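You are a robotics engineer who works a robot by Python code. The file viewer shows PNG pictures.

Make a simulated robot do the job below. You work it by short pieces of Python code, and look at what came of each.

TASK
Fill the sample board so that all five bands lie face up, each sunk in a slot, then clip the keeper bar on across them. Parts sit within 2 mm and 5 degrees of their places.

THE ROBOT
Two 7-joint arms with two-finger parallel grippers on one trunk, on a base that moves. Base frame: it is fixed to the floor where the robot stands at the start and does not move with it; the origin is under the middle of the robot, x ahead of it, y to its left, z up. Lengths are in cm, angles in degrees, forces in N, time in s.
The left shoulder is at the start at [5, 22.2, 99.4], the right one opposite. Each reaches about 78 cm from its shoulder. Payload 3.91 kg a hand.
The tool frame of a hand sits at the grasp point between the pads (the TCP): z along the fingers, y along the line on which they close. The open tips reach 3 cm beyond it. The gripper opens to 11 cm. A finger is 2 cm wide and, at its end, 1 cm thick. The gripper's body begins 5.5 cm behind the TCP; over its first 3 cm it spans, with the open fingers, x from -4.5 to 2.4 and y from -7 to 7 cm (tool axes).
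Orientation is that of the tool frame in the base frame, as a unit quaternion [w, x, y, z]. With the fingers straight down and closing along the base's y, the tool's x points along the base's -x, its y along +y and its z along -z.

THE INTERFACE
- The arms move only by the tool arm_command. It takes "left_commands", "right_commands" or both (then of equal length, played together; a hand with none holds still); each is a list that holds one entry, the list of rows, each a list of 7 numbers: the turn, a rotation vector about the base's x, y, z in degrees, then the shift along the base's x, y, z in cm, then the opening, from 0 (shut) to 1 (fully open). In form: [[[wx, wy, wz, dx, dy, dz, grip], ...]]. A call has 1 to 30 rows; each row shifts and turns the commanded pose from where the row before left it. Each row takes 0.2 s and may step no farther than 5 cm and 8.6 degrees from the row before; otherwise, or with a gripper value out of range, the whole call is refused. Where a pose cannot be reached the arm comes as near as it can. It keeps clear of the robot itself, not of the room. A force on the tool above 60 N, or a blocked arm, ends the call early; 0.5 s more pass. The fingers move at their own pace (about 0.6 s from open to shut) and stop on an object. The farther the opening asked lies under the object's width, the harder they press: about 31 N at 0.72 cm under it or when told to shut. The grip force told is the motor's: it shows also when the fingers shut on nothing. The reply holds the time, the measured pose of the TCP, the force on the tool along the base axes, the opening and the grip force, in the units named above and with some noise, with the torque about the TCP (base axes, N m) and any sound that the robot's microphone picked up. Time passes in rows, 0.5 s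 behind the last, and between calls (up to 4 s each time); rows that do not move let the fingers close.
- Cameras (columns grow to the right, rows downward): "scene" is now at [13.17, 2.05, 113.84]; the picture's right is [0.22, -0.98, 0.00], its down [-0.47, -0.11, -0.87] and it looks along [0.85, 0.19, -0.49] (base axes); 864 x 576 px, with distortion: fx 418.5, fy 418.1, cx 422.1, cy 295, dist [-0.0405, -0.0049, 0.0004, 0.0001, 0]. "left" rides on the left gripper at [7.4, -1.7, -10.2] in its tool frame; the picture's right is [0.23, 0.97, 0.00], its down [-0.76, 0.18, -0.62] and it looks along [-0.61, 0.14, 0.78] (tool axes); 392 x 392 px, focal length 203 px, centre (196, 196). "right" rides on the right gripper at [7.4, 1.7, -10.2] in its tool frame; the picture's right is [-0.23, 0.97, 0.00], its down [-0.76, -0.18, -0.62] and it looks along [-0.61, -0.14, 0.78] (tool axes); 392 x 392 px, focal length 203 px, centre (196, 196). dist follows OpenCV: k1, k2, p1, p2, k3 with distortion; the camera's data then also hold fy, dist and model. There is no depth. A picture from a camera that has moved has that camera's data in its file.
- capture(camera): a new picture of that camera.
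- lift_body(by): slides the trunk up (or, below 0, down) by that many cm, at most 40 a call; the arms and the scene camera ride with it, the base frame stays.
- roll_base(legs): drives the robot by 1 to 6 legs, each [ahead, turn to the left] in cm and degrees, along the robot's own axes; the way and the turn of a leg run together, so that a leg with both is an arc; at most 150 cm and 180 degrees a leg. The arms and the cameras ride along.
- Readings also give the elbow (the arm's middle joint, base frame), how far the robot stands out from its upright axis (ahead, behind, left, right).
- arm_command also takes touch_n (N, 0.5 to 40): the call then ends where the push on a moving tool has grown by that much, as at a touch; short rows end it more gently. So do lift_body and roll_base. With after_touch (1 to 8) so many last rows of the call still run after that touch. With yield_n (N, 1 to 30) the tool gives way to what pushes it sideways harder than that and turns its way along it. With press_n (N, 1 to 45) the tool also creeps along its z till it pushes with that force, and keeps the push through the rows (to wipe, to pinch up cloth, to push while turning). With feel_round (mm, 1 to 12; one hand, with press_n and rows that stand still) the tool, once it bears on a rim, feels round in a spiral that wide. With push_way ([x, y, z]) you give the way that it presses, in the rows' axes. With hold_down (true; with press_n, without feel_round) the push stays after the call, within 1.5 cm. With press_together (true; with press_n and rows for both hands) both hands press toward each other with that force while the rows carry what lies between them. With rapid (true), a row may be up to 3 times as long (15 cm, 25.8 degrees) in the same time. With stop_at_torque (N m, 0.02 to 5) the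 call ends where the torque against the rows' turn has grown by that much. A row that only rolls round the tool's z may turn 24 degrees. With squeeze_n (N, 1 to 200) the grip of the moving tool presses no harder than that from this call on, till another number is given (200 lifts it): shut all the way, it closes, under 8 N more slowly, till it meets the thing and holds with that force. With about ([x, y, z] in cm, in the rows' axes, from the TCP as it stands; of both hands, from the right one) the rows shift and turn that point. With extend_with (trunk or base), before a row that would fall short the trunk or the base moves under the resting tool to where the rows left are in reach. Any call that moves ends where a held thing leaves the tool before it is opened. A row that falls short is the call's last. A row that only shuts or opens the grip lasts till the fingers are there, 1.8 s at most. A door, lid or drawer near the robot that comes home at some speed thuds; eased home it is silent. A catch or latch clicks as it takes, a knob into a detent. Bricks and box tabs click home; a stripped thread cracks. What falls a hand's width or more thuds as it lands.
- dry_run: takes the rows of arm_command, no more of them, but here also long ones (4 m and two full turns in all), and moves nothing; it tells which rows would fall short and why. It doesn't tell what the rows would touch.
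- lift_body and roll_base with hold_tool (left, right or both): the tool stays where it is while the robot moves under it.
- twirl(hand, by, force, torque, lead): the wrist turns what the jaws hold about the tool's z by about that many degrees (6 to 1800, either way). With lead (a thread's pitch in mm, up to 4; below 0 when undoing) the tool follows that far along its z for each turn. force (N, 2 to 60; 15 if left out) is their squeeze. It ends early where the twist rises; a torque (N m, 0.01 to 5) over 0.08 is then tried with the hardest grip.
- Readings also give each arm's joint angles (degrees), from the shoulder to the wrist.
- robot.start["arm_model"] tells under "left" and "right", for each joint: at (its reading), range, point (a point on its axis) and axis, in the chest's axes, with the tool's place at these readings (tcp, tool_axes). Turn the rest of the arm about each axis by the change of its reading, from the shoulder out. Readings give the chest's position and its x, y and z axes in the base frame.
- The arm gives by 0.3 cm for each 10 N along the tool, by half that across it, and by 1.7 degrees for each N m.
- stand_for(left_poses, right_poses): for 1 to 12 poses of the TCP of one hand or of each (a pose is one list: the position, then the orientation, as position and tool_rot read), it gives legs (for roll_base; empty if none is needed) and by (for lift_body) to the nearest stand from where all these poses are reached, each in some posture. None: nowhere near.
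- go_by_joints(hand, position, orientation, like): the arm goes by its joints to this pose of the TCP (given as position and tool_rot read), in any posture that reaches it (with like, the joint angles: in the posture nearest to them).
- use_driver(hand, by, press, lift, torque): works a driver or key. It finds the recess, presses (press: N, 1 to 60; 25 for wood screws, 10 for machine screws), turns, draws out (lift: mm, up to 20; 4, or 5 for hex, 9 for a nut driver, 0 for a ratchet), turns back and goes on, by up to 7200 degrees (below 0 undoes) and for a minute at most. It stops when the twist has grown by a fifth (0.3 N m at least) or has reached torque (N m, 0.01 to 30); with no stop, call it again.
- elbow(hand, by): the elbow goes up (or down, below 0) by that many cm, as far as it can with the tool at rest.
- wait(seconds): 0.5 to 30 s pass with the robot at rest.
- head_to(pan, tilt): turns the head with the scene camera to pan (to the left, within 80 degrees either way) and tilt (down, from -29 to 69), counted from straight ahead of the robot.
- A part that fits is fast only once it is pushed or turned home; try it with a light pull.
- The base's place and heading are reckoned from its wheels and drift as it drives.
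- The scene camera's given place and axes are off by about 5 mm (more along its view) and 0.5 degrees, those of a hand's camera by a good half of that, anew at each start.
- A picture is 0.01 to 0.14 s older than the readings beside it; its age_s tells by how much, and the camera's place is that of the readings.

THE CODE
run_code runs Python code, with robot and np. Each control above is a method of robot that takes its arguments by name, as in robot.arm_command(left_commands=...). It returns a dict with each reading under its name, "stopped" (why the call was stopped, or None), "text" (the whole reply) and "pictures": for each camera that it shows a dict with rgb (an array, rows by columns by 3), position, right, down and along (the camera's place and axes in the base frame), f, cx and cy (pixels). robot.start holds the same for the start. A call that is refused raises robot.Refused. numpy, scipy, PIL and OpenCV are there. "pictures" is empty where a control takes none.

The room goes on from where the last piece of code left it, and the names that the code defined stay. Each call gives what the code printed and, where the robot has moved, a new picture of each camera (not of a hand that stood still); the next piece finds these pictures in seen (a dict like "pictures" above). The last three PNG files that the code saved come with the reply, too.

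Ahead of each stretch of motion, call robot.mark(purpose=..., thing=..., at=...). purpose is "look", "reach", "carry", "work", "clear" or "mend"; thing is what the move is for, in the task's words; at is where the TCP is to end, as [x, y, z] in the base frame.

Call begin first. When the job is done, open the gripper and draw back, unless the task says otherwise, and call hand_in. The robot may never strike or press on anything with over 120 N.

Request:
begin()

```text
The code runs in /workdir/runs/start0.
time: 0.0
left_position: [36.36, 40.49, 105.96]
left_tool_rot: [0.0, 0.001, 1.0, 0.001]
left_wrist_force: [-0.2, 0.3, 0.4]
left_ft_torque: [-0.01, 0.02, -0.03]
left_opening: 10.99
left_grasp_force: 0.0
left_joint angles: [-7.5, 125.4, 25.9, 89.8, 126.2, -103.7, 14.9]
left_elbow: [9.36, 46.07, 116.91]
right_position: [39.96, -4.52, 106.5]
right_tool_rot: [0.0, 0.0, 1.0, 0.001]
right_wrist_force: [0.6, -0.4, -0.1]
right_ft_torque: [-0.03, -0.01, 0.02]
right_opening: 10.97
right_grasp_force: 0.1
right_joint angles: [115.7, 16.4, -74.1, 81.1, -66.9, 115.2, -106.6]
right_elbow: [31.03, -28.6, 112.39]
trunk travel left (down, up): [-23.6, 24.7]
robot x, y, heading: [-0.06, -0.05, -0.0]
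stands out: [44.6, 29.3, 52.8, 35.6]
chest position: [0.06, -0.1, 99.4]
chest axes: [[1.0, 0.0, 0.0], [0.0, 1.0, 0.0], [0.0, 0.0, 1.0]]
head pan, tilt: [12.6, 29.1]
at 0 s; pictures: scene, right, left
```

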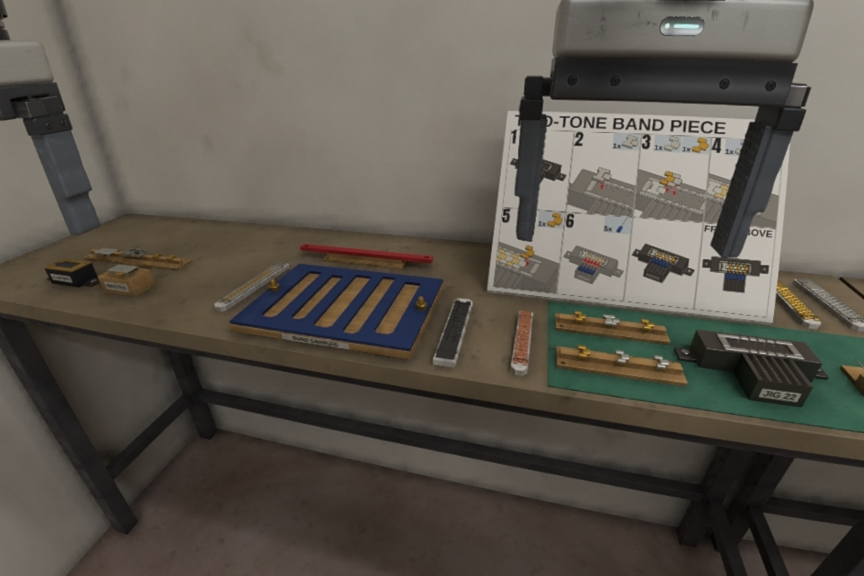

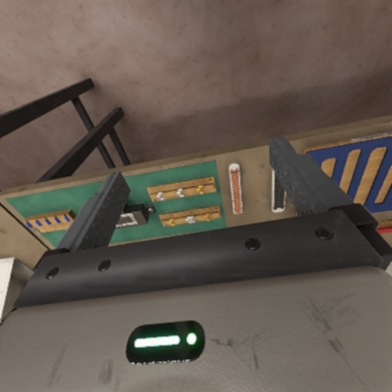

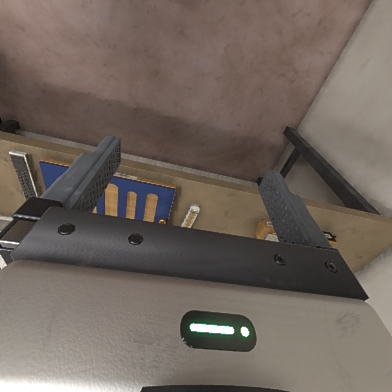

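```python
from PIL import Image
import cv2, json
print(robot.start.keys())
for k,v in robot.start['pictures'].items():
    print(k, {a:b for a,b in v.items() if a!='rgb'})
print(robot.start['arm_model'])
def crop(p, box, s, name):
    im=Image.fromarray(p['rgb'] if isinstance(p,dict) else p).crop(box)
    im=im.resize((int(im.width*s),int(im.height*s)),Image.BICUBIC); im.save(name)
S0=robot.start['pictures']['scene']
crop(S0,(200,220,560,400),4,'a.png')
crop(S0,(540,240,864,440),4,'b.png')
crop(S0,(0,200,260,330),4,'c.png')
```

```text
dict_keys(['stopped', 'text', 'time', 'left_position', 'left_tool_rot', 'left_wrist_force', 'left_ft_torque', 'left_opening', 'left_grasp_force', 'left_joint angles', 'left_elbow', 'right_position', 'right_tool_rot', 'right_wrist_force', 'right_ft_torque', 'right_opening', 'right_grasp_force', 'right_joint angles', 'right_elbow', 'trunk travel left (down, up)', 'robot x, y, heading', 'stands out', 'chest position', 'chest axes', 'head pan, tilt', 'pictures', 'arm_model'])
scene {'position': array([ 13.17,   2.05, 113.84]), 'right': array([ 0.2186, -0.9758,  0.    ]), 'down': array([-0.4749, -0.1064, -0.8736]), 'along': array([ 0.8525,  0.191 , -0.4866]), 'f': 418.5, 'cx': 422.1, 'cy': 295.0, 'fy': 418.1, 'dist': array([-0.0405, -0.0049,  0.0004,  0.0001,  0.    ]), 'model': 'radial', 'age_s': 0.027}
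right {'position': array([ 32.75,  -2.94, 116.66]), 'right': array([0.2282, 0.9736, 0.0019]), 'down': array([ 0.7615, -0.1797,  0.6228]), 'along': array([ 0.6067, -0.1406, -0.7823]), 'f': 202.9, 'cx': 196.0, 'cy': 196.0, 'age_s': 0.031}
left {'position': array([ 28.96,  38.64, 116.06]), 'right': array([-2.270e-01,  9.739e-01,  8.000e-04]), 'down': array([0.7613, 0.177 , 0.6239]), 'along': array([ 0.6074,  0.1422, -0.7816]), 'f': 202.9, 'cx': 196.0, 'cy': 196.0, 'age_s': 0.041}
{'left': {'at': [-7.46, 125.38, 25.9, 89.81, 126.15, -103.74, 14.88], 'range': [[-66.0, 170.0], [-23.0, 147.0], [-147.0, 147.0], [2.0, 144.0], [-164.0, 164.0], [-115.0, 115.0], [-172.0, 172.0]], 'point': [[5.0, 15.78, 0.0], [5.0, 22.22, 0.0], [5.67, 29.5, 5.12], [9.11, 45.98, 17.56], [17.91, 45.31, 20.9], [36.29, 40.41, 25.56], [36.29, 40.41, 20.06]], 'axis': [[0.0, -1.0, 0.0], [0.9915, 0.0, -0.1298], [-0.0752, -0.8154, -0.574], [0.3378, 0.5208, -0.784], [-0.9385, 0.2501, -0.2382], [-0.2574, -0.9663, -0.0003], [-0.0007, -0.0001, 1.0]], 'slides': [False, False, False, False, False, False, False], 'tcp': [36.3, 40.42, 6.56], 'tool_axes': [[-1.0, 0.0007, -0.0007], [0.0007, 1.0, 0.0001], [0.0007, 0.0001, -1.0]]}, 'right': {'at': [115.73, 16.45, -74.08, 81.1, -66.92, 115.16, -106.58], 'range': [[-66.0, 170.0], [-23.0, 147.0], [-147.0, 147.0], [2.0, 144.0], [-164.0, 164.0], [-115.0, 115.0], [-172.0, 172.0]], 'point': [[5.0, -15.78, 0.0], [5.0, -22.22, 0.0], [12.71, -24.75, 3.72], [30.97, -28.81, 13.12], [35.01, -21.66, 17.75], [40.07, -4.67, 26.08], [40.07, -4.67, 20.58]], 'axis': [[0.0, -1.0, 0.0], [0.4341, 0.0, -0.9009], [0.864, -0.2831, 0.4163], [-0.4874, -0.2631, 0.8326], [0.2583, 0.8674, 0.4253], [-0.9584, 0.2854, 0.0], [0.0001, 0.0001, -1.0]], 'slides': [False, False, False, False, False, False, False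], 'tcp': [40.07, -4.67, 7.08], 'tool_axes': [[-1.0, 0.0001, -0.0001], [0.0001, 1.0, 0.0001], [0.0001, 0.0001, -1.0]]}}
at 0 s; pictures: a.png, b.png, c.png
```

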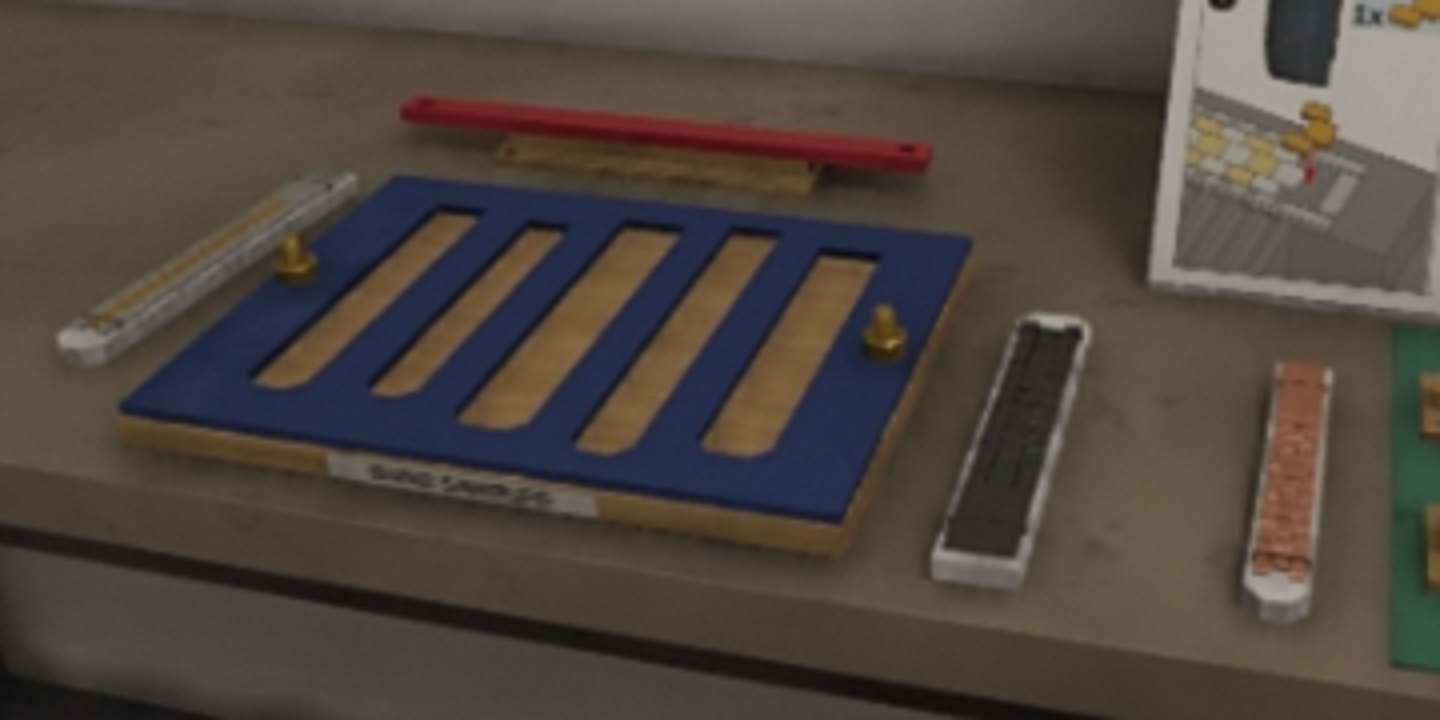

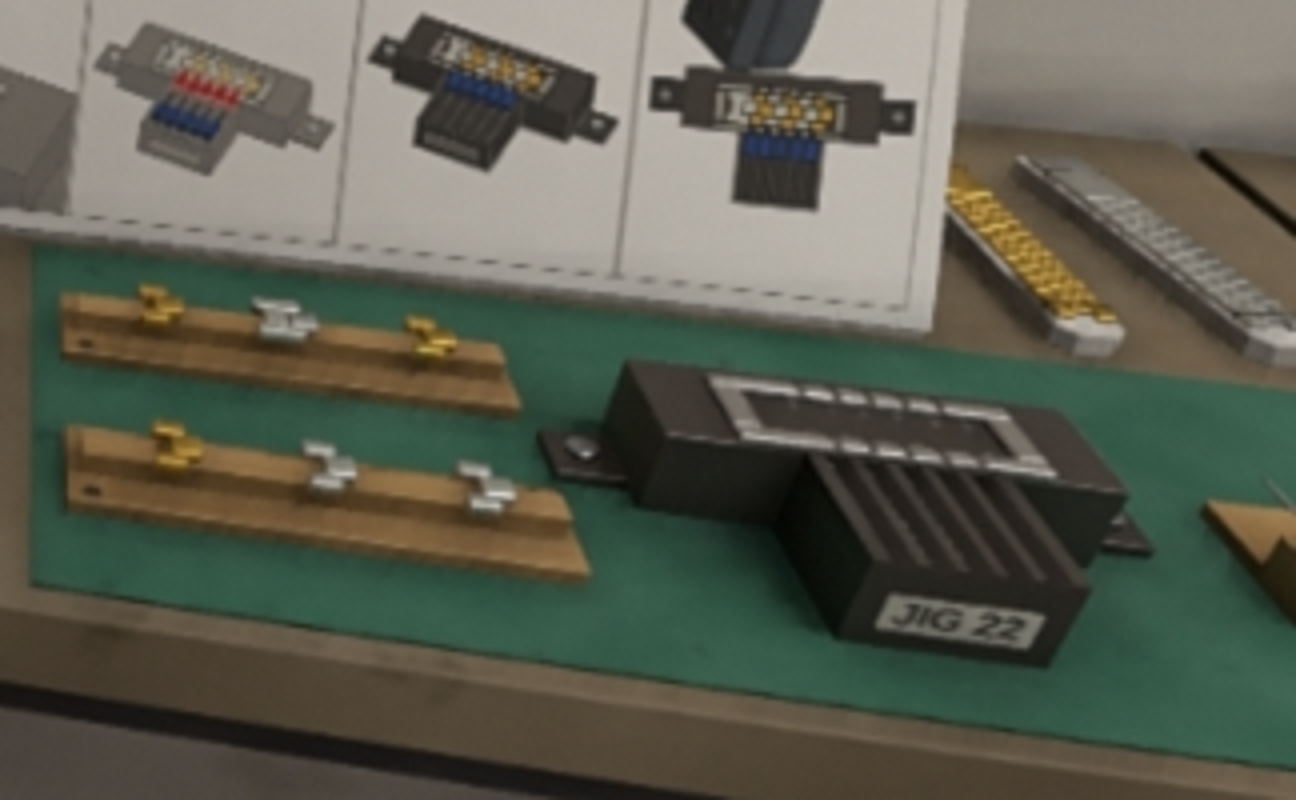

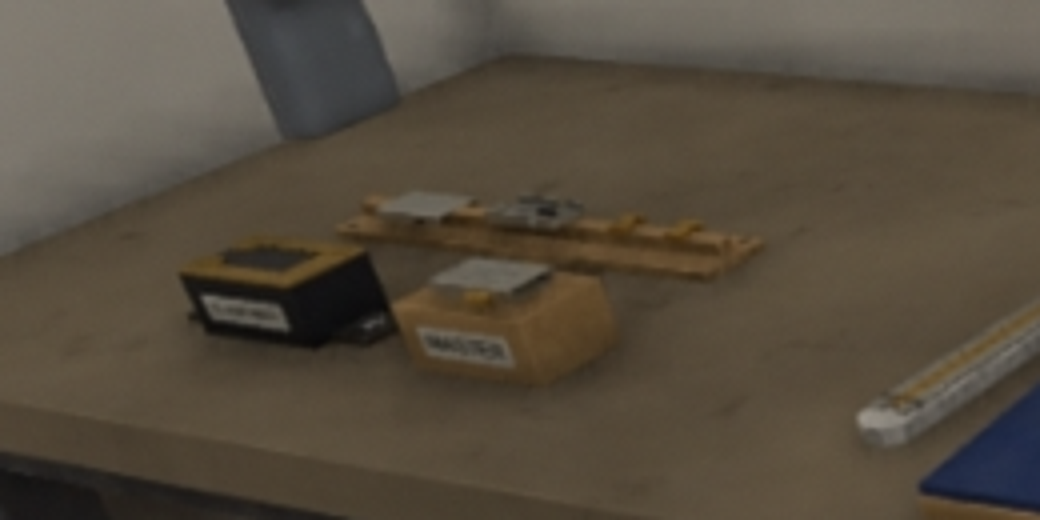

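```python
from scipy.spatial.transform import Rotation as Rot
from scipy.optimize import least_squares
def camK(p):
    K=np.array([[p['f'],0,p['cx']],[0,p.get('fy',p['f']),p['cy']],[0,0,1.]])
    d=np.array(p.get('dist',np.zeros(5)),float)
    R=np.array([p['right'],p['down'],p['along']],float)
    u,s,vt=np.linalg.svd(R); R=u@vt
    return K,d,R,np.array(p['position'],float)
def ray(p,uv):
    K,d,R,c=camK(p)
    uv=np.array(uv,float).reshape(-1,1,2)
    n=cv2.undistortPointsIter(uv,K,d,None,None,(3,50,1e-9)).reshape(-1,2)
    v=np.c_[n,np.ones(len(n))]@R
    return c,v/np.linalg.norm(v,axis=1,keepdims=True)
def onz(p,uv,z):
    c,v=ray(p,uv); t=(z-c[2])/v[:,2]
    return c+v*t[:,None]
def proj(p,X):
    K,d,R,c=camK(p)
    X=(np.array(X,float).reshape(-1,3)-c)@R.T
    uv,_=cv2.projectPoints(X,np.zeros(3),np.zeros(3),K,d)
    return uv.reshape(-1,2)
def tri(obs):
    A=np.zeros((3,3));b=np.zeros(3)
    for p,uv in obs:
        c,v=ray(p,uv);v=v[0];M=np.eye(3)-np.outer(v,v);A+=M;b+=M@c
    X=np.linalg.solve(A,b)
    return X,[np.round(proj(p,X)[0]-uv,1) for p,uv in obs]
def ortho(p,z,x0,x1,y0,y1,s=30):
    # top view: up=+x, left=+y
    xs=x1-(np.arange(int((x1-x0)*s))+.5)/s; ys=y1-(np.arange(int((y1-y0)*s))+.5)/s
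    Y,X=np.meshgrid(ys,xs)
    uv=proj(p,np.c_[X.ravel(),Y.ravel(),np.full(X.size,z)]).reshape(X.shape+(2,)).astype(np.float32)
    return cv2.remap(p['rgb'],uv[...,0],uv[...,1],cv2.INTER_CUBIC)
L0=robot.start['pictures']['left'];R0=robot.start['pictures']['right']
crop(L0,(0,130,220,250),6,'a.png')
crop(R0,(200,110,392,250),6,'b.png')
```

```text
at 0 s; pictures: a.png, b.png
```

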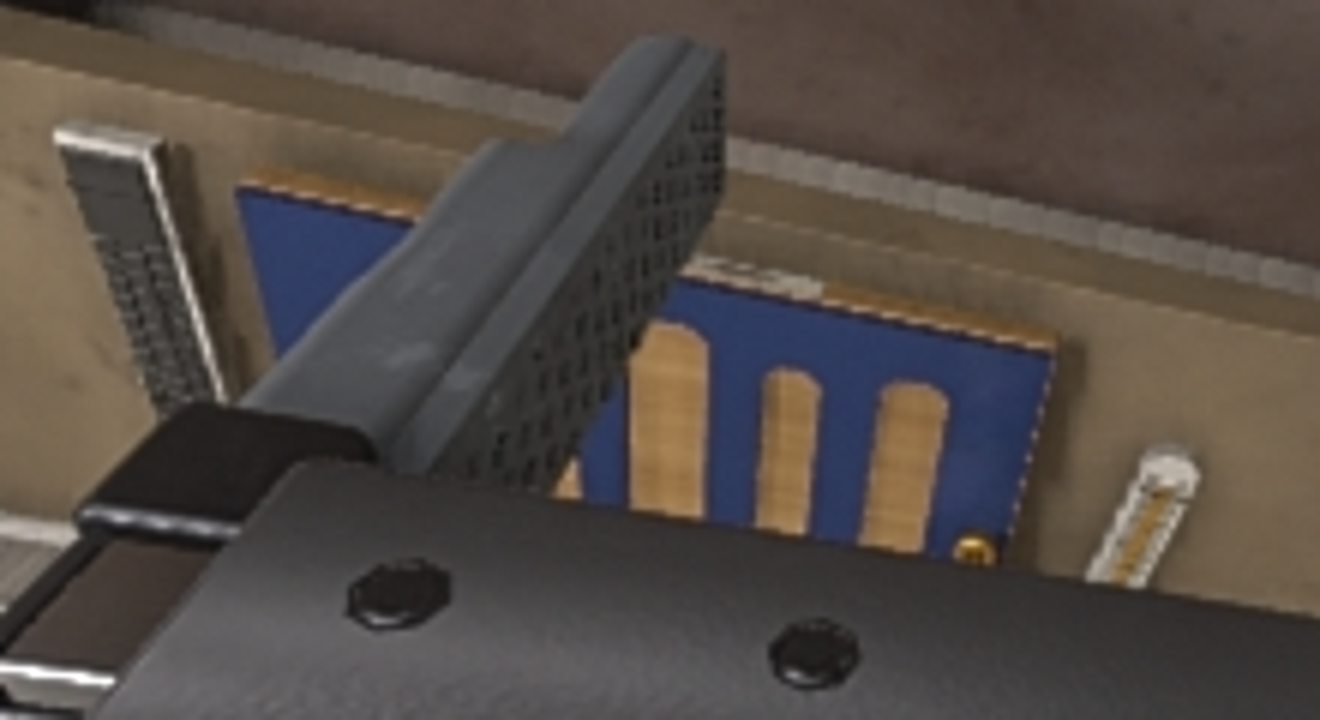

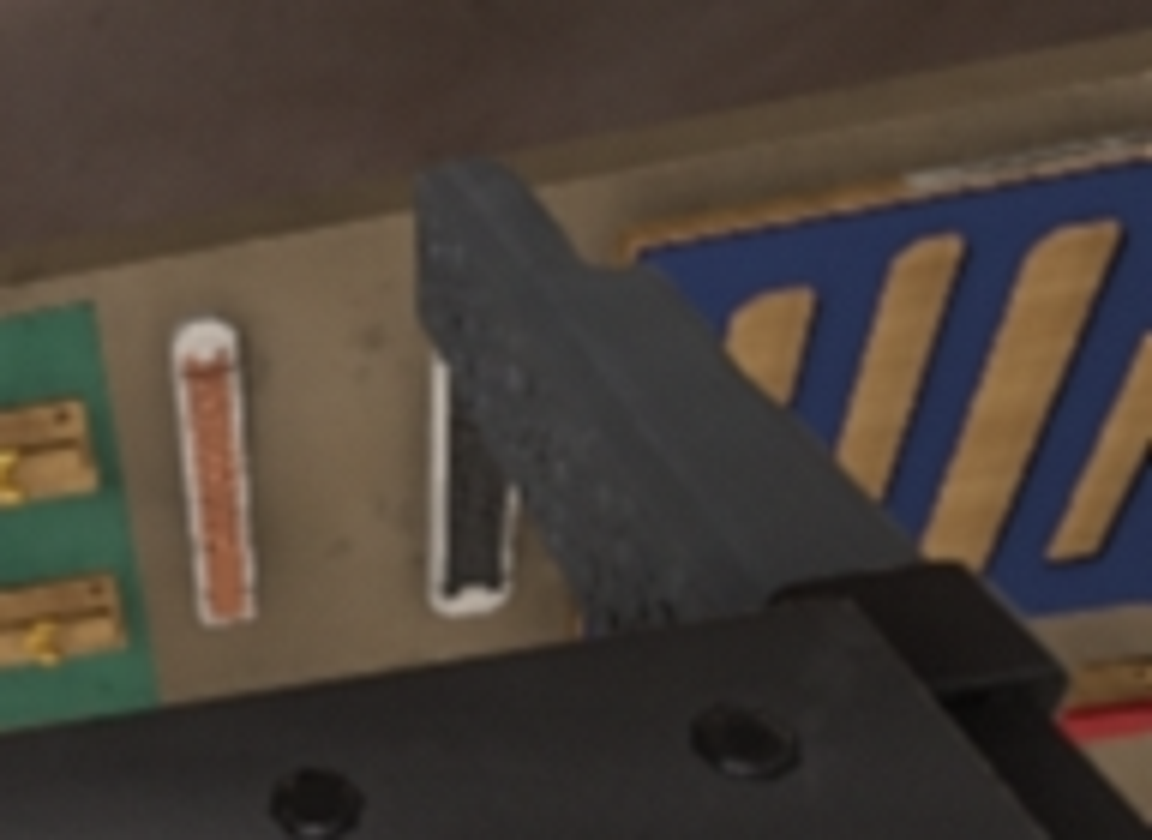

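```python
def U(box,s,xy): return np.array([box[0]+xy[0]/s-.5, box[1]+xy[1]/s-.5])
sA=lambda *xy:U((200,220),4,xy); lA=lambda *xy:U((0,130),6,xy); rA=lambda *xy:U((200,110),6,xy)
print(tri([(S0,sA(122,410)),(L0,lA(1055,352))]))
print(tri([(S0,sA(842,518)),(L0,lA(238,187)),(R0,rA(632,254))]))
print(tri([(S0,sA(397,177)),(R0,rA(1020,622))]))
print(tri([(S0,sA(1392,667)),(R0,rA(92,298))]))
print(tri([(S0,sA(292,240)),(L0,lA(978,560))]))
```

```text
(array([55.5142118 , 40.00753628, 81.29652517]), [array([-2.5,  3. ]), array([-1.4,  2.1])])
(array([54.65213011, 13.25795047, 81.43751083]), [array([-2.6,  4.2]), array([-2. ,  1.4]), array([0.1, 1.2])])
(array([79.0860315 , 37.26632184, 78.76659649]), [array([19.2,  8.3]), array([19.8,  0.2])])
(array([51.8305327 , -3.78636262, 81.68298996]), [array([-1.4, -0.6]), array([-0.8, -0.1])])
(array([65.18681421, 38.57136718, 83.14277146]), [array([-2.8,  4.4]), array([-1.9,  3.1])])
at 0 s; pictures: none, as the robot has not moved
```

```python
def grid(im,x0,x1,y0,y1,s,step=5):
    im=im.copy()
    for x in np.arange(np.ceil(x0/step)*step,x1,step):
        r=int((x1-x)*s); cv2.line(im,(0,r),(12,r),(255,255,0),1); cv2.putText(im,'%g'%x,(14,r+4),0,.45,(255,255,0),1)
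        for y in np.arange(np.ceil(y0/step)*step,y1,step):
            c=int((y1-y)*s); cv2.drawMarker(im,(c,r),(0,255,0),cv2.MARKER_CROSS,7,1)
    for y in np.arange(np.ceil(y0/step)*step,y1,step):
        c=int((y1-y)*s); cv2.line(im,(c,0),(c,12),(255,255,0),1); cv2.putText(im,'%g'%y,(c-10,26),0,.45,(255,255,0),1)
    return im
def top(p,z,x0,x1,y0,y1,s,name,step=5,gain=1.0):
    im=ortho(p,z,x0,x1,y0,y1,s)
    im=np.clip(im*gain,0,255).astype(np.uint8)
    Image.fromarray(grid(im,x0,x1,y0,y1,s,step)).save(name)
def avg(cam,n=8):
    ps=[robot.capture(camera=cam)['pictures'][cam] for i in range(n)]
    p=dict(ps[-1]); p['fl']=np.mean([q['rgb'].astype(np.float32) for q in ps],0); p['rgb']=np.round(p['fl']).astype(np.uint8)
    for k in ('position','right','down','along'): p[k]=np.mean([q[k] for q in ps],0)
    return p
S0a=avg('scene');L0a=avg('left');R0a=avg('right')
top(S0a,81.3,48,90,-8,50,25,'a.png',gain=1.4)
top(S0a,81,48,95,-55,0,22,'b.png',gain=1.4)
crop(S0a,(200,220,560,400),4,'c.png')
print(robot.capture(camera='scene')['text'])
```

```text
taken
at 0 s; pictures: a.png, b.png, c.png
```

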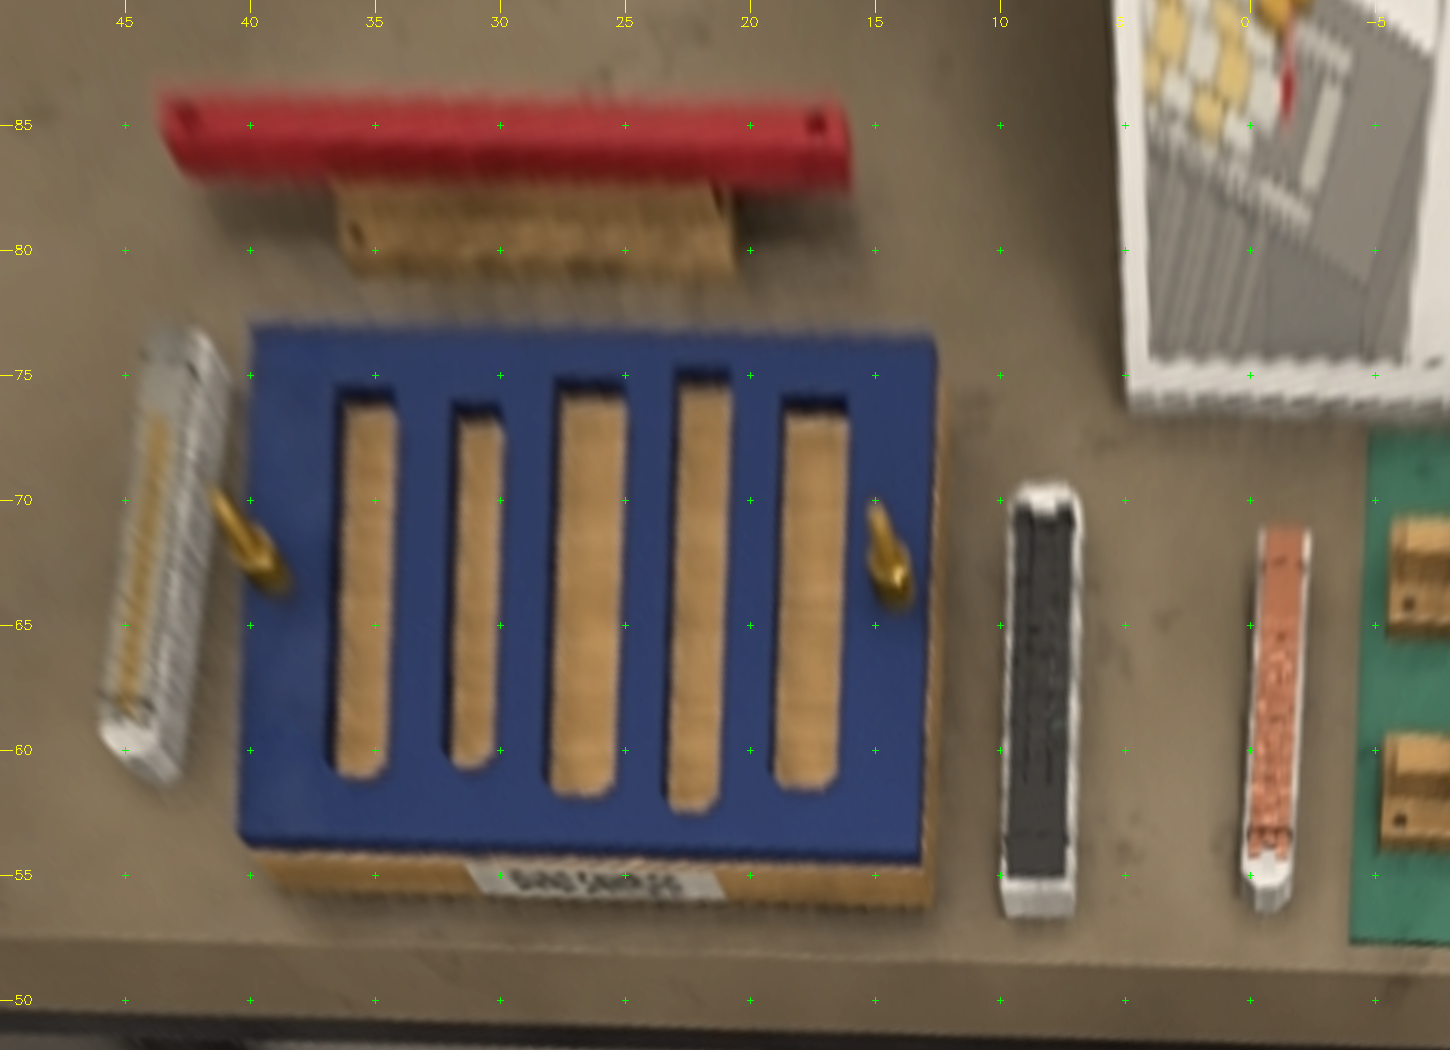

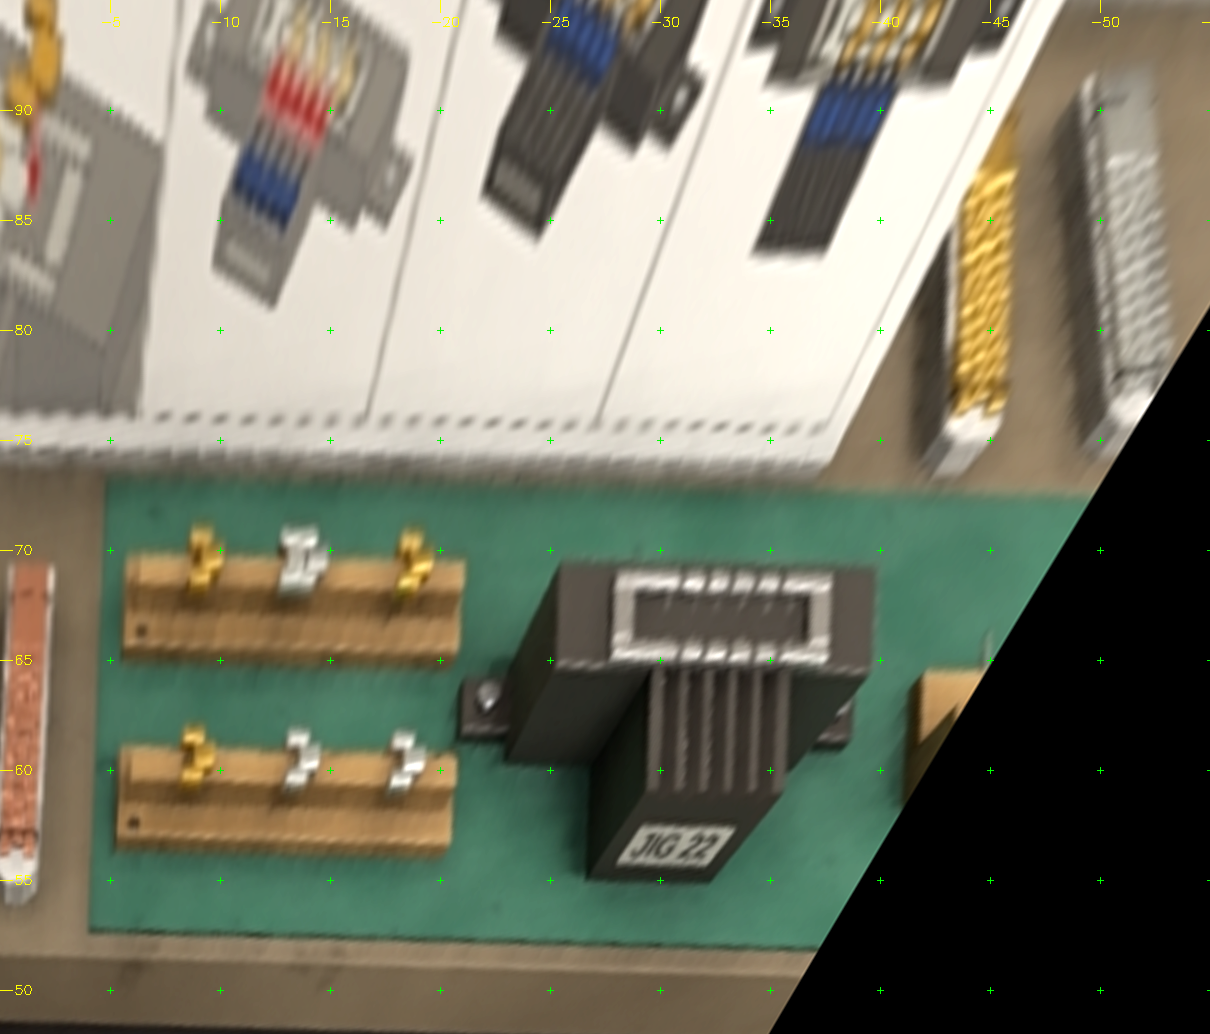

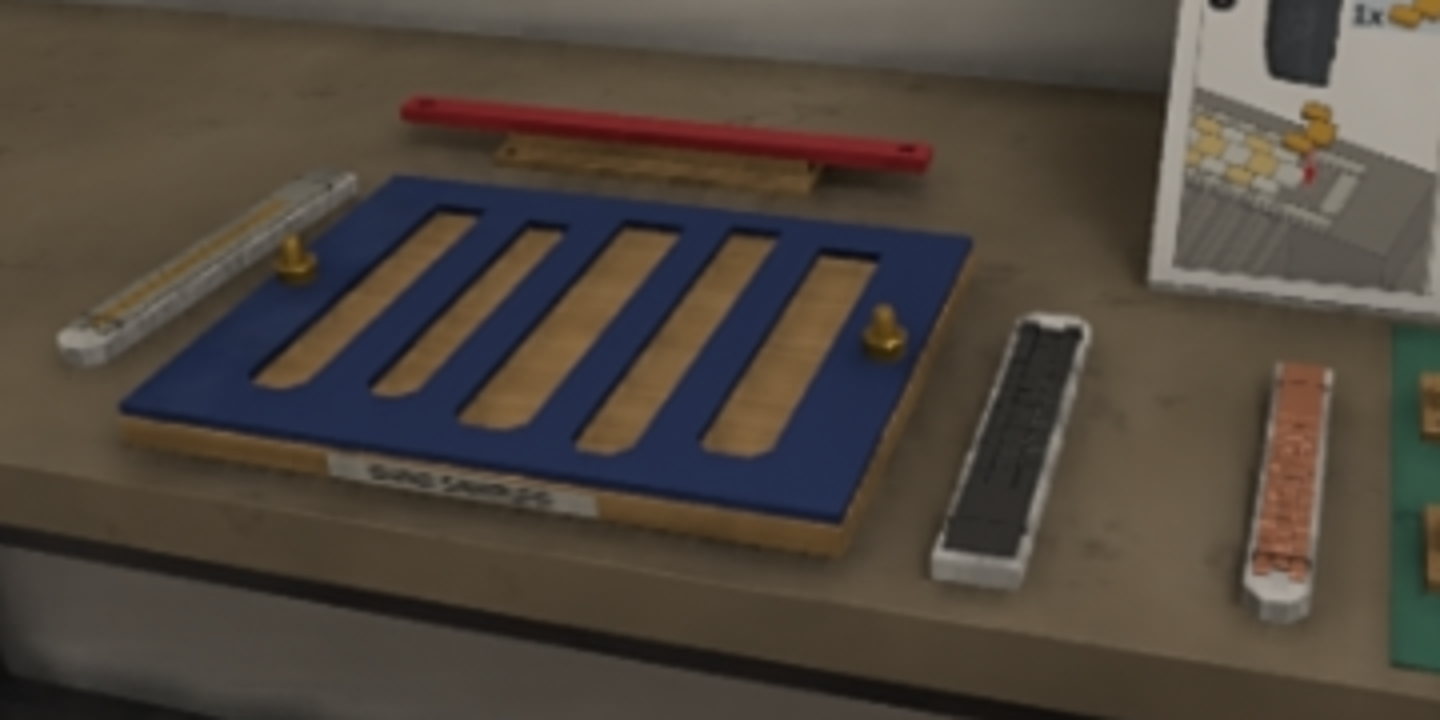

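```python
robot.mark(purpose='look',thing='bands',at=robot.start['right_position'])
r=robot.head_to(pan=-25,tilt=48)
print(r['text'])
S1=avg('scene')
print({a:b for a,b in S1.items() if a not in('rgb','fl')})
top(S1,81,48,98,-75,-15,22,'b.png',gain=1.3)
```

```text
time: 1.4
left_position: [36.36, 40.49, 105.96]
left_tool_rot: [0.0, 0.001, 1.0, 0.001]
left_wrist_force: [0.2, -0.4, -0.1]
left_ft_torque: [0.0, 0.0, 0.02]
left_opening: 10.99
left_grasp_force: 0.2
left_joint angles: [-7.5, 125.4, 25.9, 89.8, 126.2, -103.7, 14.9]
left_elbow: [9.36, 46.07, 116.91]
right_position: [39.96, -4.52, 106.5]
right_tool_rot: [0.0, 0.0, 1.0, 0.001]
right_wrist_force: [0.0, -0.3, 1.0]
right_ft_torque: [0.0, 0.01, 0.04]
right_opening: 10.97
right_grasp_force: 0.1
right_joint angles: [115.7, 16.4, -74.1, 81.1, -66.9, 115.2, -106.6]
right_elbow: [31.03, -28.6, 112.39]
trunk travel left (down, up): [-23.6, 24.7]
robot x, y, heading: [-0.06, -0.05, -0.0]
stands out: [44.6, 29.3, 52.8, 35.6]
chest position: [0.06, -0.1, 99.4]
chest axes: [[1.0, 0.0, 0.0], [0.0, 1.0, 0.0], [0.0, 0.0, 1.0]]
head pan, tilt: [-24.9, 48.0]
{'position': array([ 11.37,  -3.42, 110.94]), 'right': array([-0.4215, -0.9068,  0.    ]), 'down': array([-0.6734,  0.313 , -0.6698]), 'along': array([ 0.6074, -0.2823, -0.7426]), 'f': 418.5, 'cx': 422.1, 'cy': 295.0, 'fy': 418.1, 'dist': array([-0.0405, -0.0049,  0.0004,  0.0001,  0.    ]), 'model': 'radial', 'age_s': 0.031}
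at 1 s; pictures: scene, b.png
```

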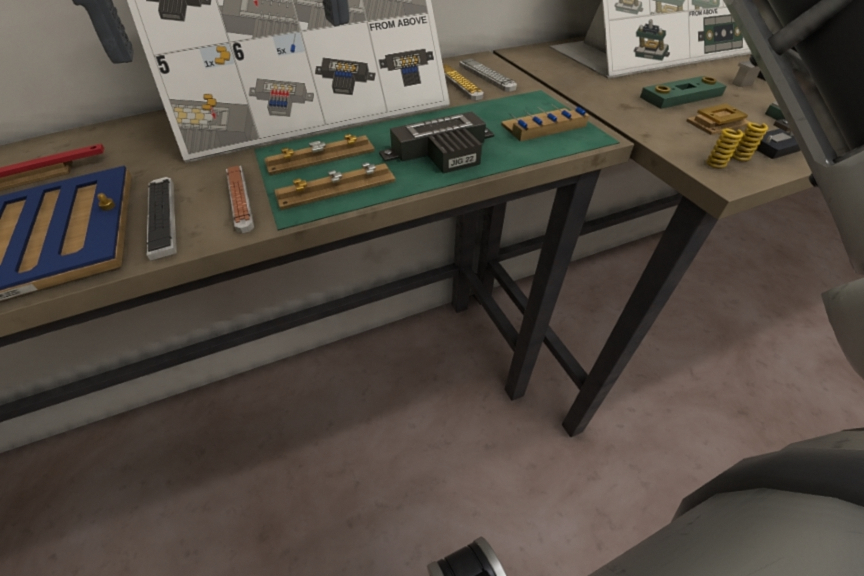

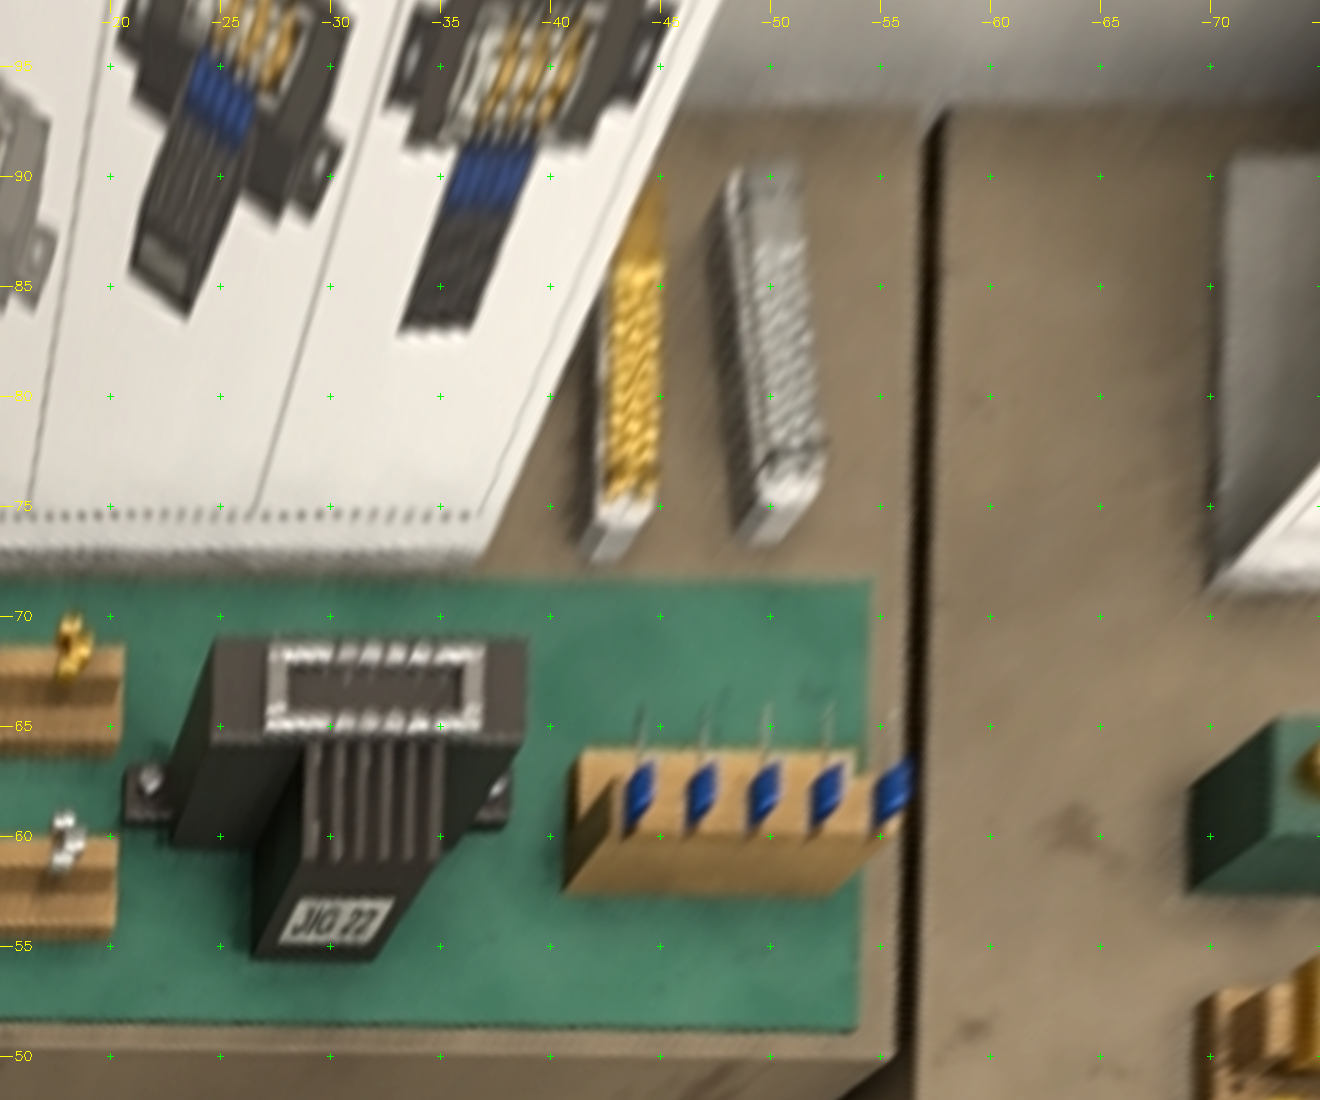

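```python
print('legs',onz(S1,[(515,400),(573,436),(460,312)],0))
print('wheel',onz(S1,[(485,538),(430,563)],10))
print('table2',onz(S1,[(725,205),(635,145),(810,178)],80))
print('legs0',onz(S0,[(127,533),(208,438)],0))
def qdown(yaw):
    q=(Rot.from_euler('z',yaw,degrees=True)*Rot.from_quat([0,1,0,0])).as_quat(); return [q[3],q[0],q[1],q[2]]
P=lambda x,y,z,yaw:[x,y,z]+list(map(float,qdown(yaw)))
lp=[P(66,44,84,-10),P(66,35.5,85,0),P(82,28,85,0),P(62,8,84,180),P(62,-1,84,0),P(66,17,85,0)]
rp=[P(81,-44,84,0),P(82,-51,84,5),P(65,22,85,0),P(65,26.5,85,0)]
for kw in (dict(left_poses=lp),dict(right_poses=rp),dict(left_poses=lp,right_poses=rp),dict(right_poses=rp[:2])):
    try: print(robot.stand_for(**kw)['text'])
    except Exception as e: print(e)
crop(S1,(400,20,660,160),5,'a.png')
```

```text
legs [[ 53.18707268 -52.78046496   0.        ]
 [ 37.03333517 -61.24981235   0.        ]
 [ 89.45121295 -54.10859279   0.        ]]
wheel [[ 24.30034328 -24.35706007  10.        ]
 [ 25.06623026 -11.59455607  10.        ]]
table2 [[ 34.43839899 -56.80207317  80.        ]
 [ 50.83350421 -57.22743116  80.        ]
 [ 33.79686785 -74.66294703  80.        ]]
legs0 [[59.72879154 97.79598487  0.        ]
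 [95.81304477 97.35367546  0.        ]]
legs: [[0.0, 14.0], [30.92, 0.0], [0.0, -14.0]]
by: 0.0
legs: [[30.0, 0.0], [0.0, 30.0]]
by: 0.0
legs: [[37.5, 0.0], [0.0, 15.0]]
by: -10.0
legs: [[0.0, -11.3], [38.24, 0.0], [0.0, 11.3]]
by: 0.0
at 1 s; pictures: scene, a.png
```

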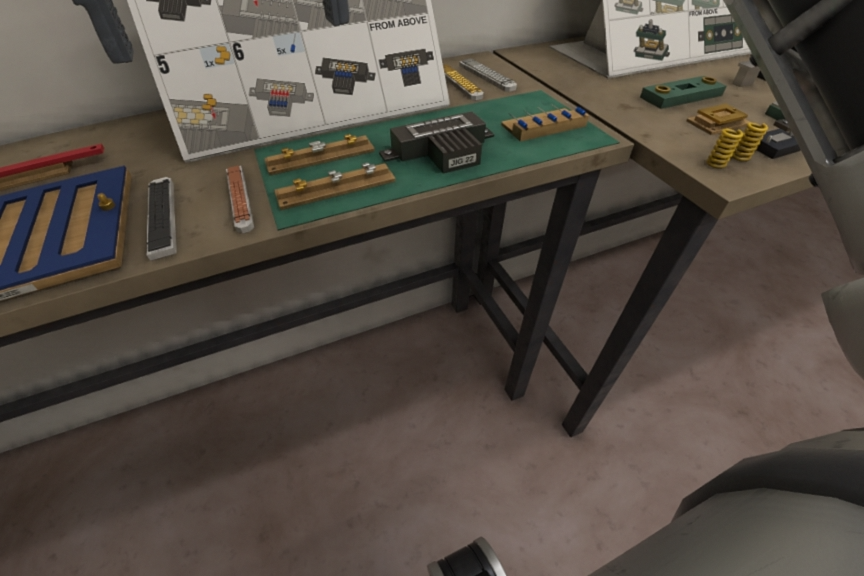

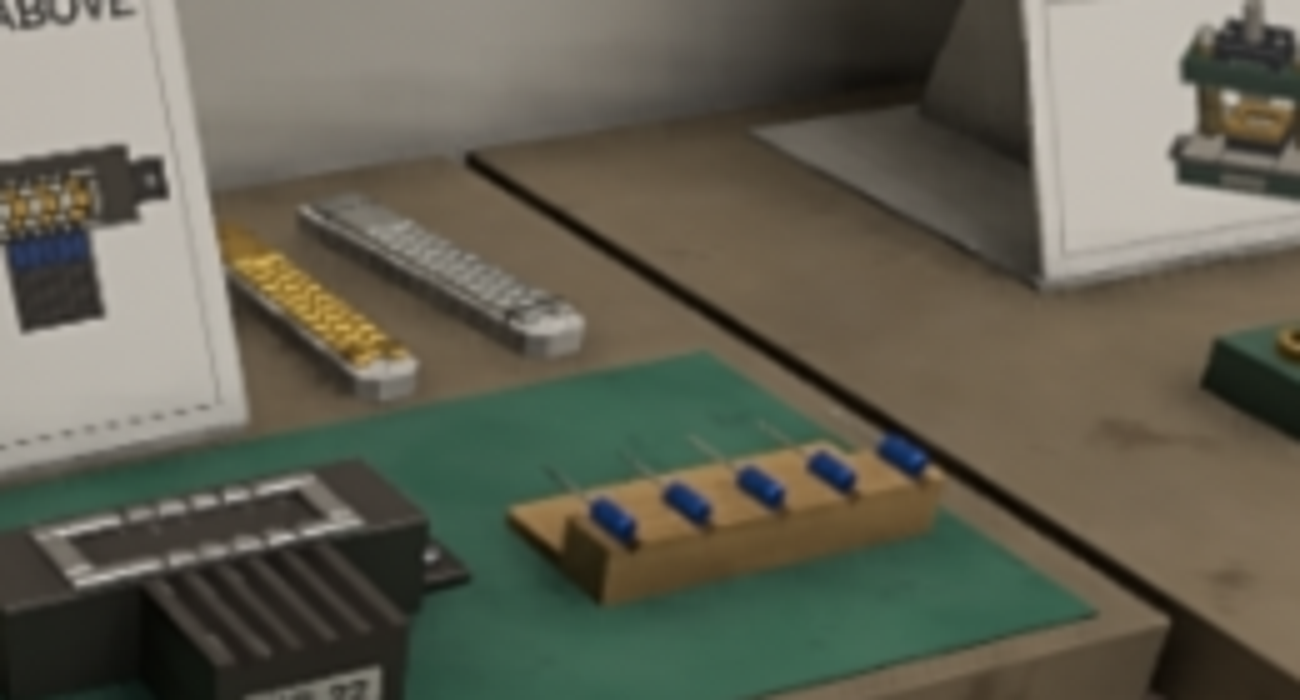

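```python
robot.mark(purpose='look',thing='sample board',at=robot.start['left_position'])
r=robot.head_to(pan=25,tilt=66)
S2=avg('scene')
print({a:b for a,b in S2.items() if a not in('rgb','fl')})
top(S2,78,-5,65,-35,45,14,'a.png',gain=1.3)
top(S2,15,-25,65,-55,55,10,'b.png',gain=1.3,step=10)
```

```text
{'position': array([  9.51,   2.57, 108.67]), 'right': array([ 0.4233, -0.906 ,  0.    ]), 'down': array([-0.8282, -0.387 , -0.4054]), 'along': array([ 0.3673,  0.1716, -0.9142]), 'f': 418.5, 'cx': 422.1, 'cy': 295.0, 'fy': 418.1, 'dist': array([-0.0405, -0.0049,  0.0004,  0.0001,  0.    ]), 'model': 'radial', 'age_s': 0.042}
at 3 s; pictures: scene, a.png, b.png
```

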